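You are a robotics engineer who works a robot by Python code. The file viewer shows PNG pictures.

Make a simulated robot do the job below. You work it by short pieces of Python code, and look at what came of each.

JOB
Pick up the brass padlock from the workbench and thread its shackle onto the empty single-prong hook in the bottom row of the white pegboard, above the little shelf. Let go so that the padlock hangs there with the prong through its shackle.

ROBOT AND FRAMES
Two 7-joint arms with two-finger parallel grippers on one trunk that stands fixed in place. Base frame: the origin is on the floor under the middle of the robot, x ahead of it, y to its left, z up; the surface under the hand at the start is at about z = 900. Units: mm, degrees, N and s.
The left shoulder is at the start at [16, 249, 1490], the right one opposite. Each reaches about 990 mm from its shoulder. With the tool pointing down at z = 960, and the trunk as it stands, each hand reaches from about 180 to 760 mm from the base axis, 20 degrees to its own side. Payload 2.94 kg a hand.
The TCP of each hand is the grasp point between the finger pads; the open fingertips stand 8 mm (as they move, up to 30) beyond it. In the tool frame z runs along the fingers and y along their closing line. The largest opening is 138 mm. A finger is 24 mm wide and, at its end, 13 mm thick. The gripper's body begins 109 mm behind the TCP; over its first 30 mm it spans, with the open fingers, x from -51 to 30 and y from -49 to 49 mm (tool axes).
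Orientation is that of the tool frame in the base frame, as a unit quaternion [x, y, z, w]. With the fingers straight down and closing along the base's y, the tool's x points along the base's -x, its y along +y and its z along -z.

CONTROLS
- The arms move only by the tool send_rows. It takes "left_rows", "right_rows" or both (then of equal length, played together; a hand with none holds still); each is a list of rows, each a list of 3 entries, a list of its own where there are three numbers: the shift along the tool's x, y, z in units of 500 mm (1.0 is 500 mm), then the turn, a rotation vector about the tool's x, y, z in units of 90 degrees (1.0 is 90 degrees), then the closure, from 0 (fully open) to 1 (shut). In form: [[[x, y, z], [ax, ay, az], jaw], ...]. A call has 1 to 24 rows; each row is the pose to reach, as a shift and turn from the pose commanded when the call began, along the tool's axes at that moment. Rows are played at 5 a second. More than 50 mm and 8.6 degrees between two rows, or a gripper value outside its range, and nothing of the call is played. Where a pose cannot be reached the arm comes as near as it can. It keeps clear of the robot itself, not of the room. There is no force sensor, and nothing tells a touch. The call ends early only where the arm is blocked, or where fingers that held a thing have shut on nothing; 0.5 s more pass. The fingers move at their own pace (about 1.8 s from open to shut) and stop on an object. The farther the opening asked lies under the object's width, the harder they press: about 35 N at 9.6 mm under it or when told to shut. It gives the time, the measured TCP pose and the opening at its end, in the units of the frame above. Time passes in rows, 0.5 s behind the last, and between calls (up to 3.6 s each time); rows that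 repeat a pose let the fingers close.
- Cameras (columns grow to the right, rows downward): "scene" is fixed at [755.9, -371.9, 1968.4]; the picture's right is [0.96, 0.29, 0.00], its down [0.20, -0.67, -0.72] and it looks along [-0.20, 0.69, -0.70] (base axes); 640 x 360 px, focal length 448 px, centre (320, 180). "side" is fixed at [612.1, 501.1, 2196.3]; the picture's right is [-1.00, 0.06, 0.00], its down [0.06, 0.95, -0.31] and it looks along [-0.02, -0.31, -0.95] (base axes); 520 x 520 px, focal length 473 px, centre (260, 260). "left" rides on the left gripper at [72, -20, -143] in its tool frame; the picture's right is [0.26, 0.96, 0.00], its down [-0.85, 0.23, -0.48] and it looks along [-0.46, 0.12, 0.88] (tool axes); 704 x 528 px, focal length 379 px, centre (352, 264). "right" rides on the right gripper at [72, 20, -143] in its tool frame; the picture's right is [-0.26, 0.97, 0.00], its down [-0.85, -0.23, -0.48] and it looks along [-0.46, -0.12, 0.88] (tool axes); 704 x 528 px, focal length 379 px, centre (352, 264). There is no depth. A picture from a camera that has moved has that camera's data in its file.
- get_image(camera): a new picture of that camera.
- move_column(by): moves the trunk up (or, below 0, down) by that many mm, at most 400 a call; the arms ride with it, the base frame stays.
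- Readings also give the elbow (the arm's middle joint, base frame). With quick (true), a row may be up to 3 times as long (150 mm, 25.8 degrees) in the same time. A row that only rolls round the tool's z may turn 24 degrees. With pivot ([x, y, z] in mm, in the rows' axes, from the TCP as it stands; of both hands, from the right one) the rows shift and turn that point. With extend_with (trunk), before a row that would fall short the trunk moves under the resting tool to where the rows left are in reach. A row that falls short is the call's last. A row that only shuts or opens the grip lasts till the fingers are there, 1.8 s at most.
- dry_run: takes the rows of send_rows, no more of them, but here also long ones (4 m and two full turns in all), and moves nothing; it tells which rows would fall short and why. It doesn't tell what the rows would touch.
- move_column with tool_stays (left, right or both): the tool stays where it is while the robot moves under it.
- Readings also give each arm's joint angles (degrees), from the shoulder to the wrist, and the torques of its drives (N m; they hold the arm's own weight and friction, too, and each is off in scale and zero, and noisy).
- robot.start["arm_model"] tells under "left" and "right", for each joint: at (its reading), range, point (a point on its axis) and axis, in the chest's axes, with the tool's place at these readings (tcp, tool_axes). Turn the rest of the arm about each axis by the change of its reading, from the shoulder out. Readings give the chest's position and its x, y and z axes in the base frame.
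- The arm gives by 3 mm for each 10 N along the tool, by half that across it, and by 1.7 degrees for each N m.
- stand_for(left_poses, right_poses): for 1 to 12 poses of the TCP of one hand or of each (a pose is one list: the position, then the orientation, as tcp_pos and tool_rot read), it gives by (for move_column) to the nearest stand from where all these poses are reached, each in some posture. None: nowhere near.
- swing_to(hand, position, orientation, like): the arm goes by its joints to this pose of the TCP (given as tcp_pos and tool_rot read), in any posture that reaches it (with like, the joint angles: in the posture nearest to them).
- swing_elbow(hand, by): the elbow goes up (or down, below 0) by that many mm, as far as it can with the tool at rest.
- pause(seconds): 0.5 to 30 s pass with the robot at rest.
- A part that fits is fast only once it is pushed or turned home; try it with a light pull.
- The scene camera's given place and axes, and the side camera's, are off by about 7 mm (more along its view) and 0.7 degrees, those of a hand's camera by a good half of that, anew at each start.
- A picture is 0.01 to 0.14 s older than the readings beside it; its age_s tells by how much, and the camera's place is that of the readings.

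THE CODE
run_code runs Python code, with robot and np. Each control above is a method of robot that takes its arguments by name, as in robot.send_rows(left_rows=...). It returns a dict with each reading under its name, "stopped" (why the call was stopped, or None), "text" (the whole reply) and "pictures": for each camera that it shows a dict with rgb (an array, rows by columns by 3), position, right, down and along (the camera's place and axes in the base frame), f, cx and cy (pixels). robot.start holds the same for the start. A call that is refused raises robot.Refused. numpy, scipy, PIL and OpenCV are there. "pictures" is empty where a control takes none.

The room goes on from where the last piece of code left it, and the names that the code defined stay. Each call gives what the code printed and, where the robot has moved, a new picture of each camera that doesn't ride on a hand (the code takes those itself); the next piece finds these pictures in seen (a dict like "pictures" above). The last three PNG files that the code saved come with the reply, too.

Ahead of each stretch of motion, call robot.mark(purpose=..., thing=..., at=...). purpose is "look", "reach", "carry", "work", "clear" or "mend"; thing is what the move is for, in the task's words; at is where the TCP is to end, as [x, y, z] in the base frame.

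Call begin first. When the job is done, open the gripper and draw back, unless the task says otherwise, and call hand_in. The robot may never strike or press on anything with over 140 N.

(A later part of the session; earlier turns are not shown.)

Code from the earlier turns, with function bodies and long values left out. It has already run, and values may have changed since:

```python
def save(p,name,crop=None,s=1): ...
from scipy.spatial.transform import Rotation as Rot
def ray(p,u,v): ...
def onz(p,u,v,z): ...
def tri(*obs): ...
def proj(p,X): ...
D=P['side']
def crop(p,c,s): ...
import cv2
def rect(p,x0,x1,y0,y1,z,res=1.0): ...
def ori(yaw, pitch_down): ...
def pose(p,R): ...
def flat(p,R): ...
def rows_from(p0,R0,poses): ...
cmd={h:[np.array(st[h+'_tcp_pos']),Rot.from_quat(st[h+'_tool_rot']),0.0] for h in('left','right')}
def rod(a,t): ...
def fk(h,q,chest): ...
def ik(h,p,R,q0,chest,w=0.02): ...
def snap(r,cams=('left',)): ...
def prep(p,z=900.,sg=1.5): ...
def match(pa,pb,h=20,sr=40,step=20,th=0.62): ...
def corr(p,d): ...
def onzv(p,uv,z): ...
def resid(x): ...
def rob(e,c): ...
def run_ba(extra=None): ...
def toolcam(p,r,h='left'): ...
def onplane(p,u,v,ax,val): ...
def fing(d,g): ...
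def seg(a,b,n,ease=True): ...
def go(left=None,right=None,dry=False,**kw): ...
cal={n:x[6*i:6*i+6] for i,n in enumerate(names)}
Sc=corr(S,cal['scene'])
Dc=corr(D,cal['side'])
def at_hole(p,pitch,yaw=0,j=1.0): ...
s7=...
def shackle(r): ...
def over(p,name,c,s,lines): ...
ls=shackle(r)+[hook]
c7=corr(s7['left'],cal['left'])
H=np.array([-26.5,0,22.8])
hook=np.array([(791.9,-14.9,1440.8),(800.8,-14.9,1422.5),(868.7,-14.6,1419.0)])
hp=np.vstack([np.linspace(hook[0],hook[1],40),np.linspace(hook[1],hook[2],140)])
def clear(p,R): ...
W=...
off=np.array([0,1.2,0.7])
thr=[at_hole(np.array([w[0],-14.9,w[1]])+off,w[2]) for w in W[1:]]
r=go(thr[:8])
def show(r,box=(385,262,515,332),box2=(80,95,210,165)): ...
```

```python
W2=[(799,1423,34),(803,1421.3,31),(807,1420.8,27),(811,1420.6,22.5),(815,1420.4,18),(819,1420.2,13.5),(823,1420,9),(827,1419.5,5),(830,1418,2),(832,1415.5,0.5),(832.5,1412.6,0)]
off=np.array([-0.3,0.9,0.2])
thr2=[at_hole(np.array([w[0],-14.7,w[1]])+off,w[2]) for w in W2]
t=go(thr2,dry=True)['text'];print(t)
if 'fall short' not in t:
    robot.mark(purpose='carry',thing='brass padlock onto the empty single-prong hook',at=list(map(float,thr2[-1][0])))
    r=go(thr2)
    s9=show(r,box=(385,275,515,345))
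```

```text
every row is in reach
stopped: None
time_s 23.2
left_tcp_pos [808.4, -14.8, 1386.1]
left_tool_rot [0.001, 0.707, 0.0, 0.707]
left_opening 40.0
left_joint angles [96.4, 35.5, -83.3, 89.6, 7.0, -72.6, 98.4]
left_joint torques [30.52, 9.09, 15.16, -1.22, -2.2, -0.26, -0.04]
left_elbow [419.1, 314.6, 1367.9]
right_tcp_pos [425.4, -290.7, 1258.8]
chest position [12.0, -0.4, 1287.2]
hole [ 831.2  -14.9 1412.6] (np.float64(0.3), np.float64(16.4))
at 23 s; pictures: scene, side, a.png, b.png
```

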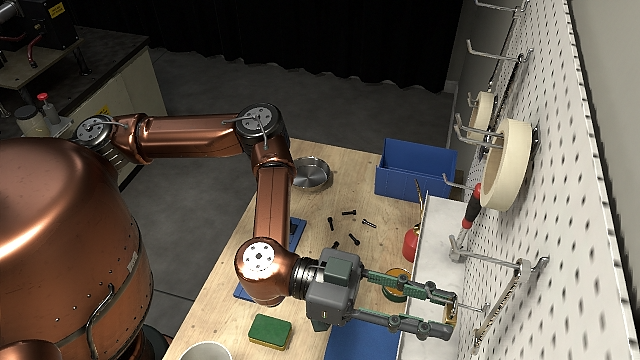

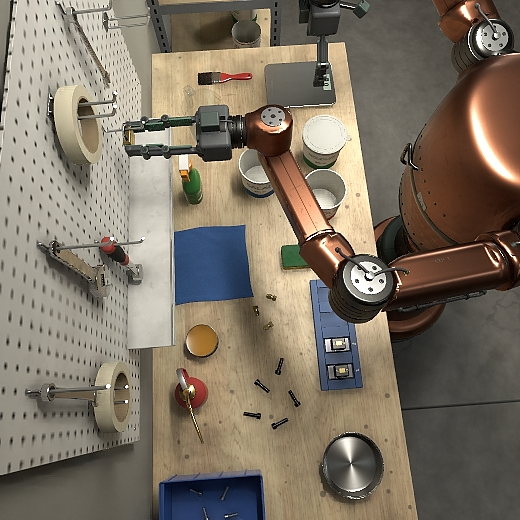

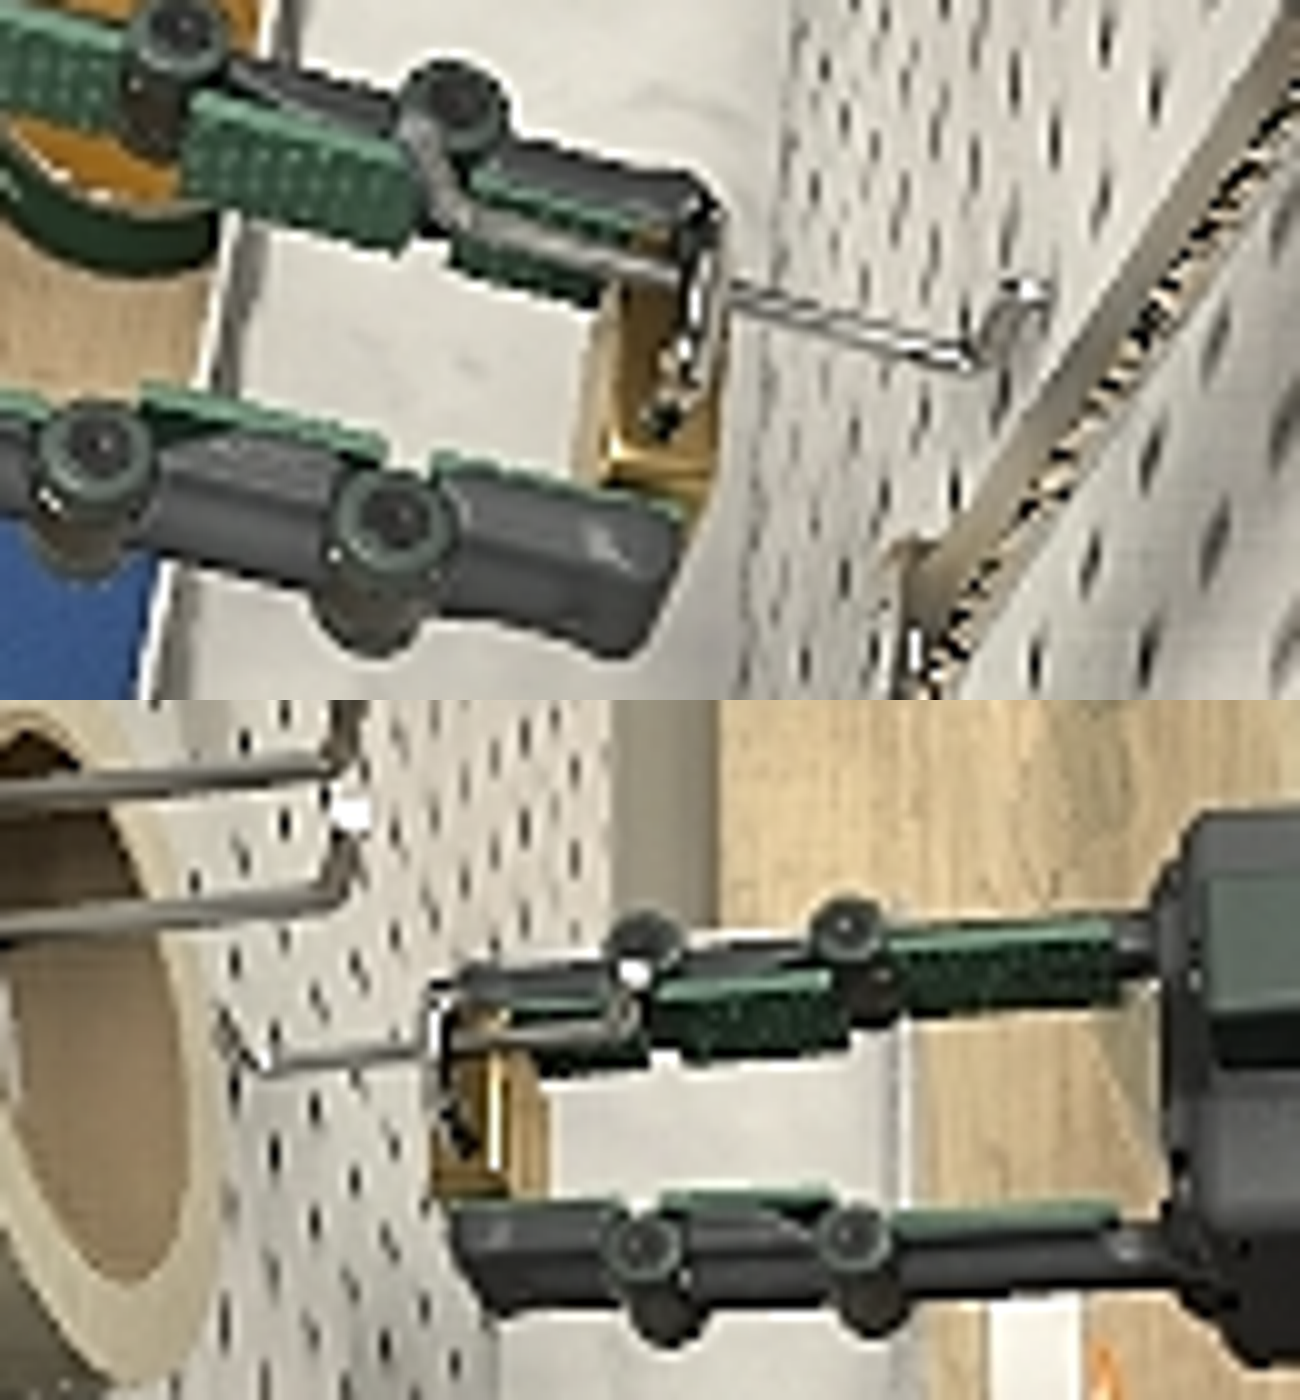

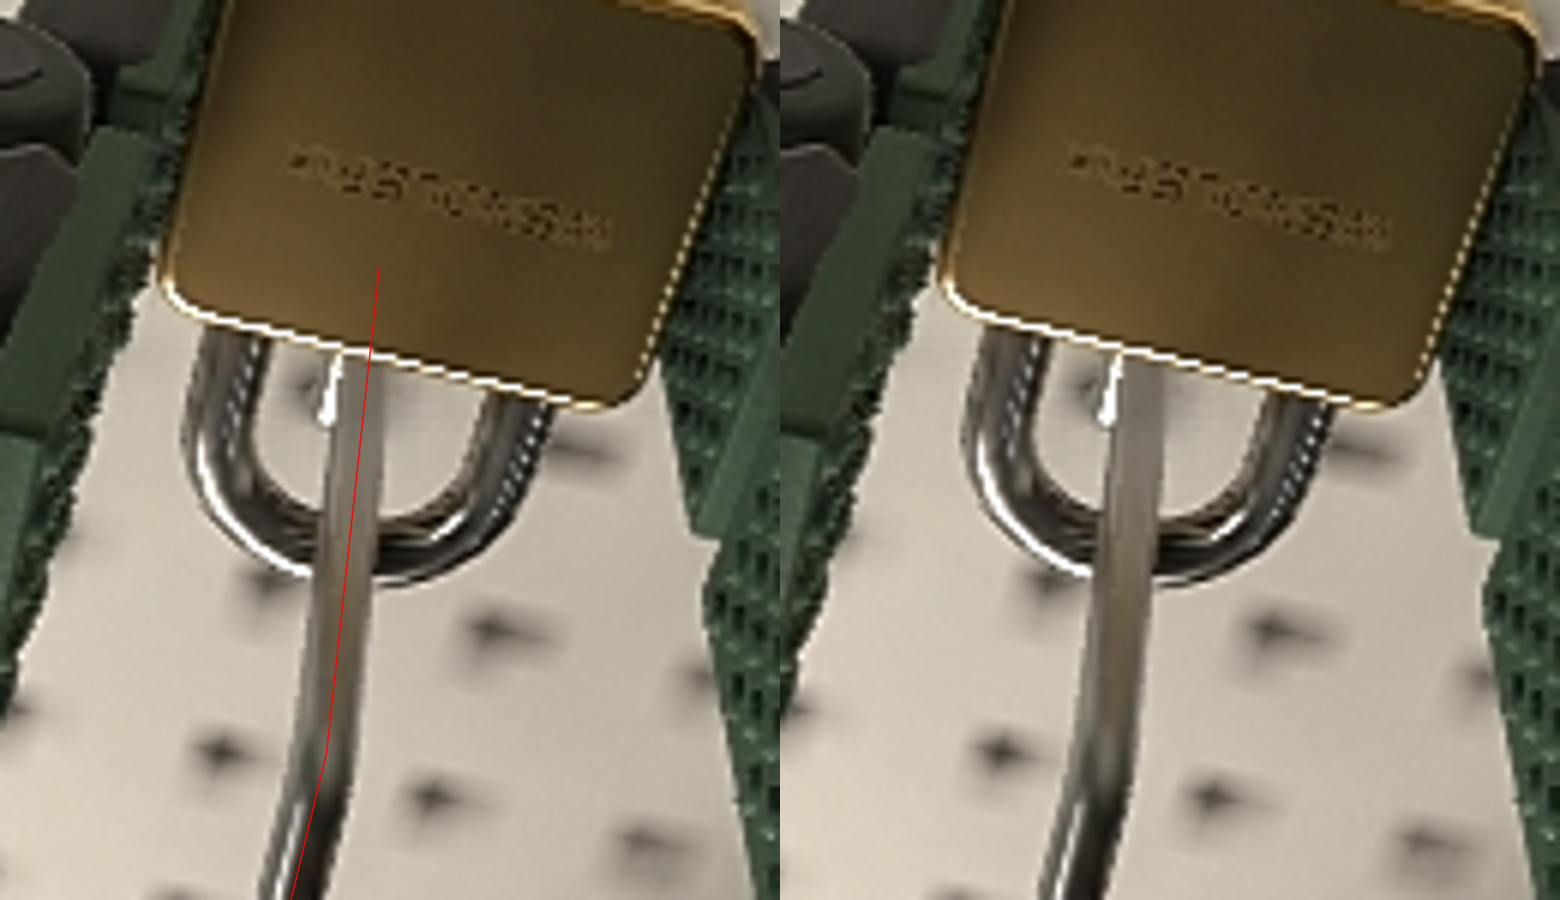

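```python
p0,R0_,_=cmd['left']
back=seg((p0,R0_,0.5),([680,-14,1386],R0_,0.0),7)
path=[(p0,R0_,0.5)]+back
t=go(path,dry=True)['text'];print(t)
if 'fall short' not in t:
    robot.mark(purpose='clear',thing='brass padlock',at=[680,-14,1386])
    r=go(path)
    s10=snap(r,('left','scene','side'))
    save(s10['left'],'a.png',s=2)
    save(np.vstack([crop(s10['scene'],(385,275,515,345),10),crop(s10['side'],(80,95,210,165),10)]),'b.png')
    save(np.hstack([D['rgb'],s10['side']['rgb']]),'c.png',s=1.7)
```

```text
every row is in reach
stopped: None
time_s 26.2
left_tcp_pos [680.0, -14.9, 1386.9]
left_tool_rot [0.0, 0.707, 0.003, 0.707]
left_opening 138.1
left_joint angles [96.6, 40.0, -81.9, 114.6, 8.0, -93.3, 99.8]
left_joint torques [26.46, 7.93, 13.76, -1.09, -1.85, -0.42, -0.02]
left_elbow [408.1, 342.2, 1378.0]
right_tcp_pos [425.4, -290.7, 1258.8]
chest position [12.1, -0.7, 1288.7]
at 26 s; pictures: scene, side, a.png, b.png, c.png
```

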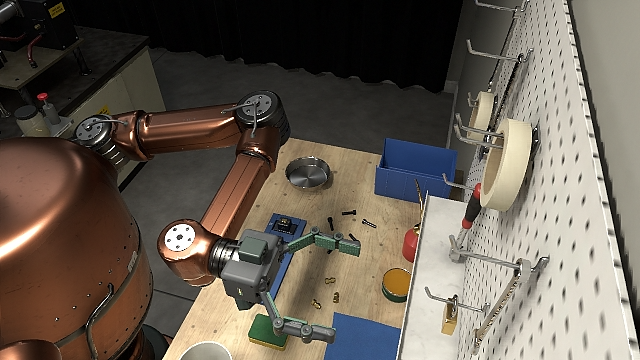

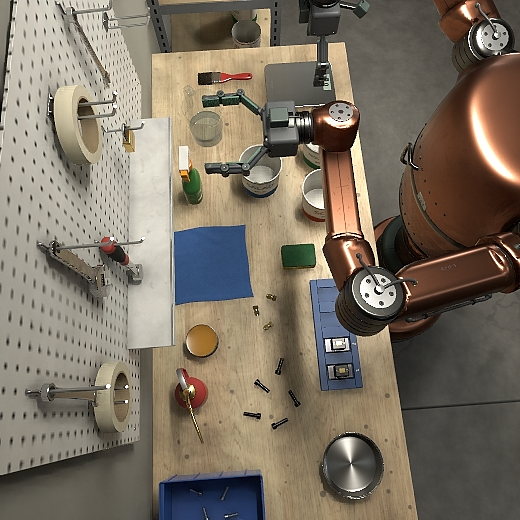

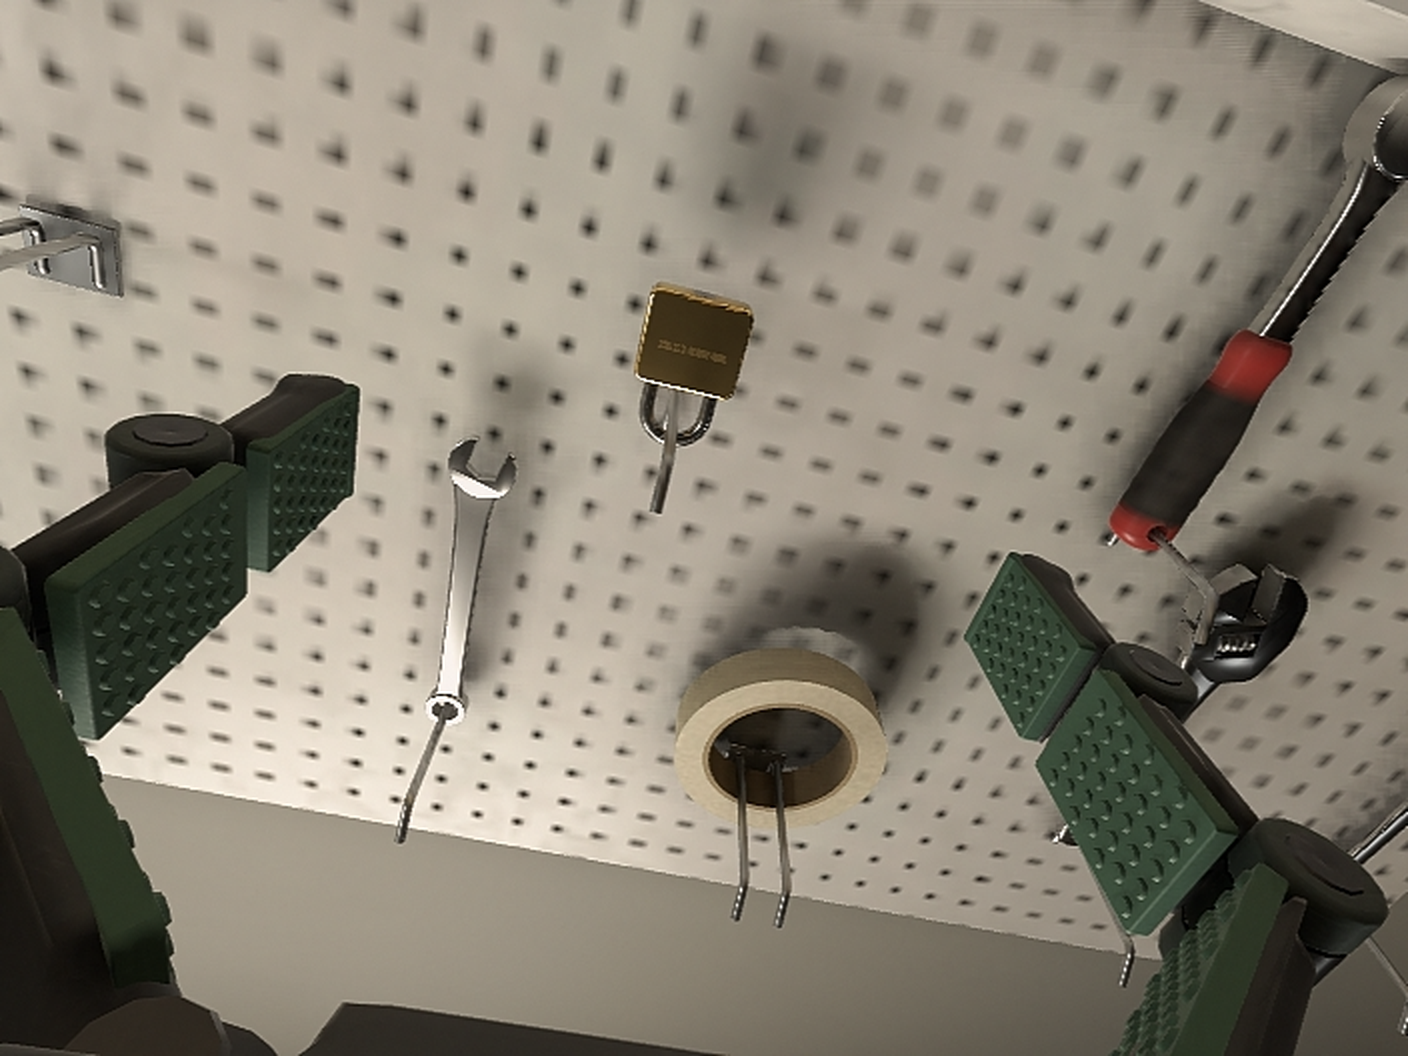

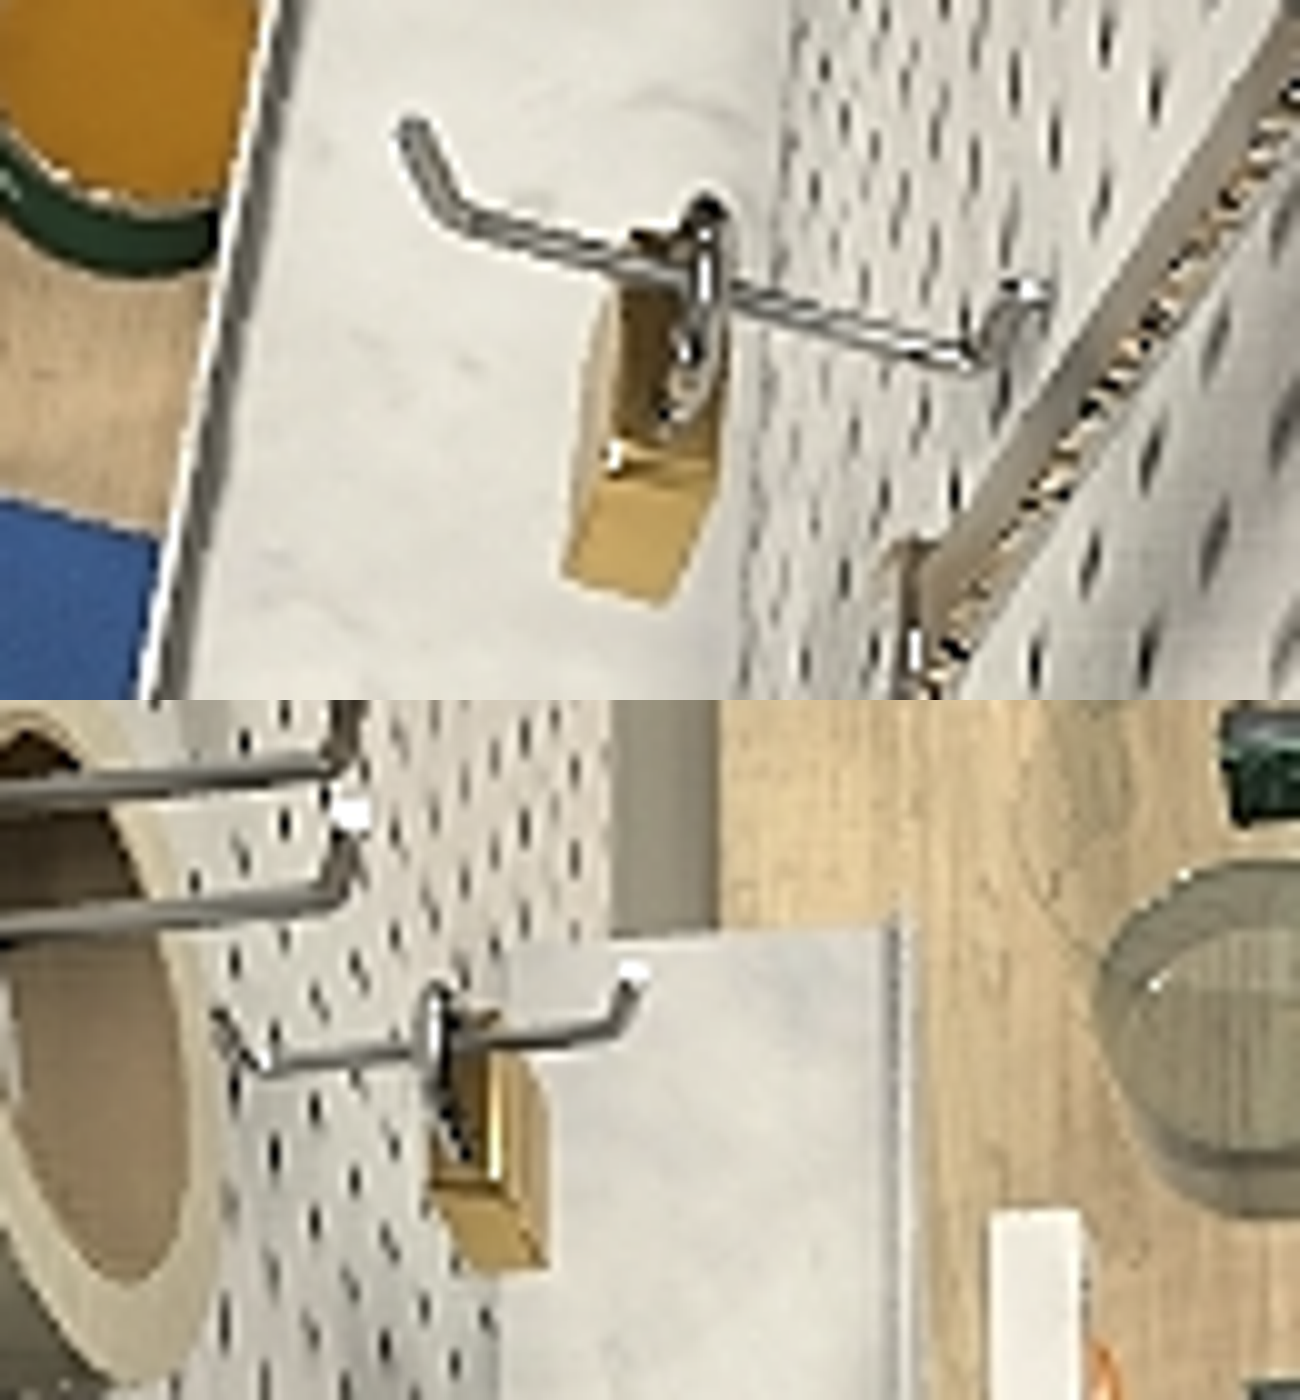

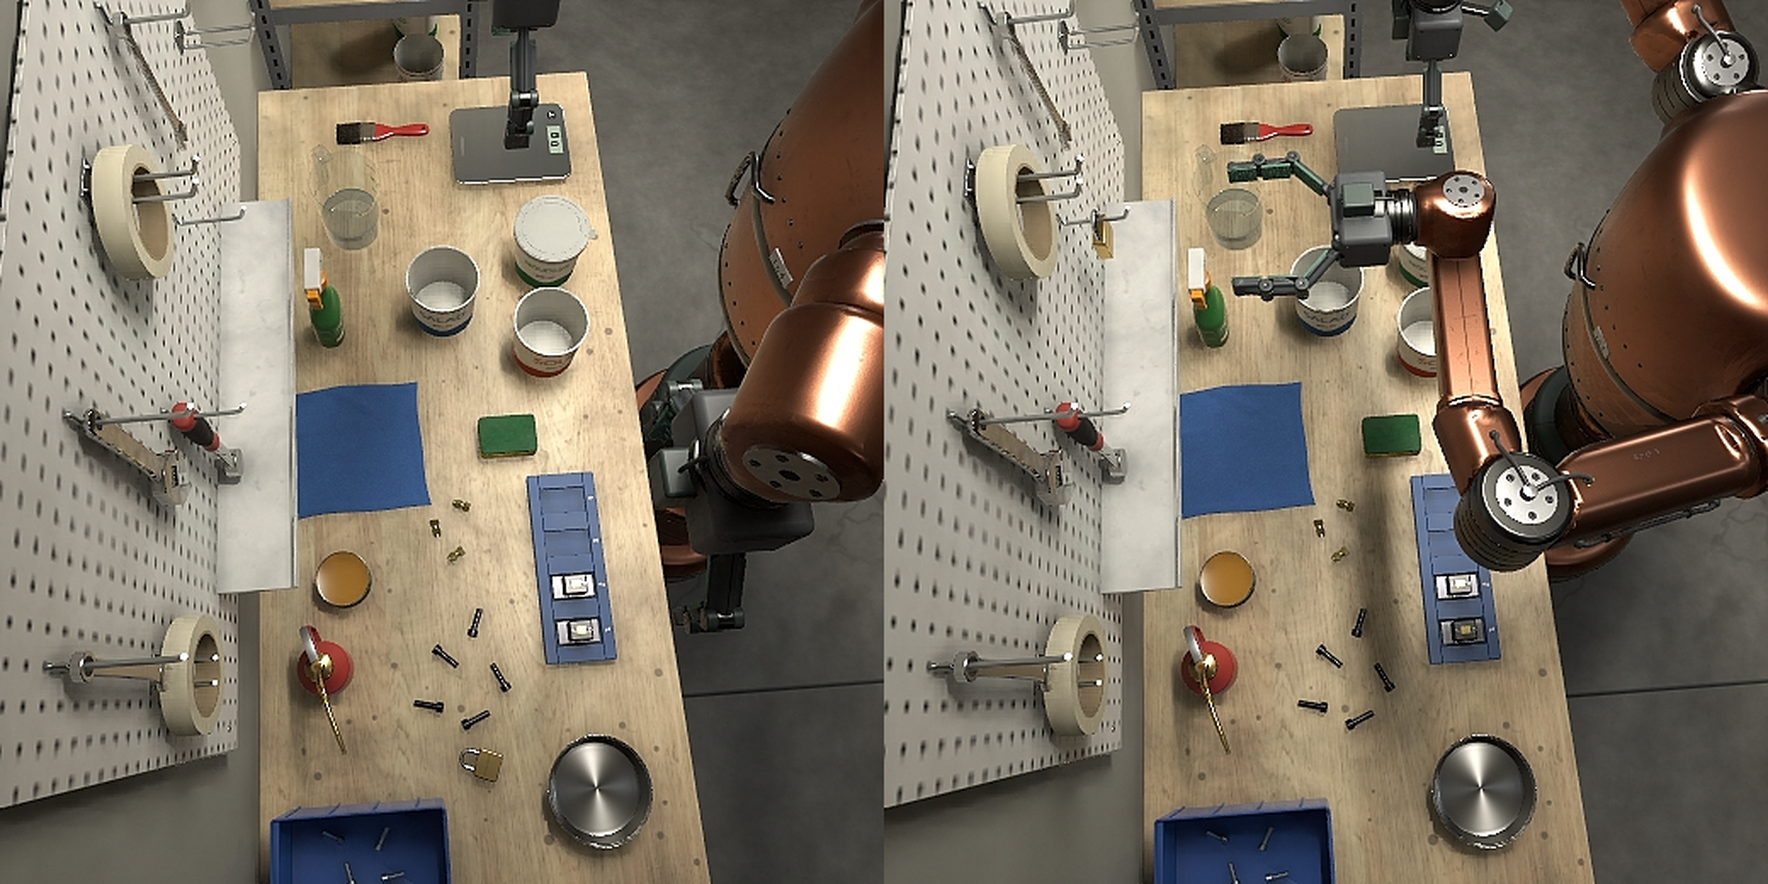

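Request:
hand_in()

```text
Handed in.
```

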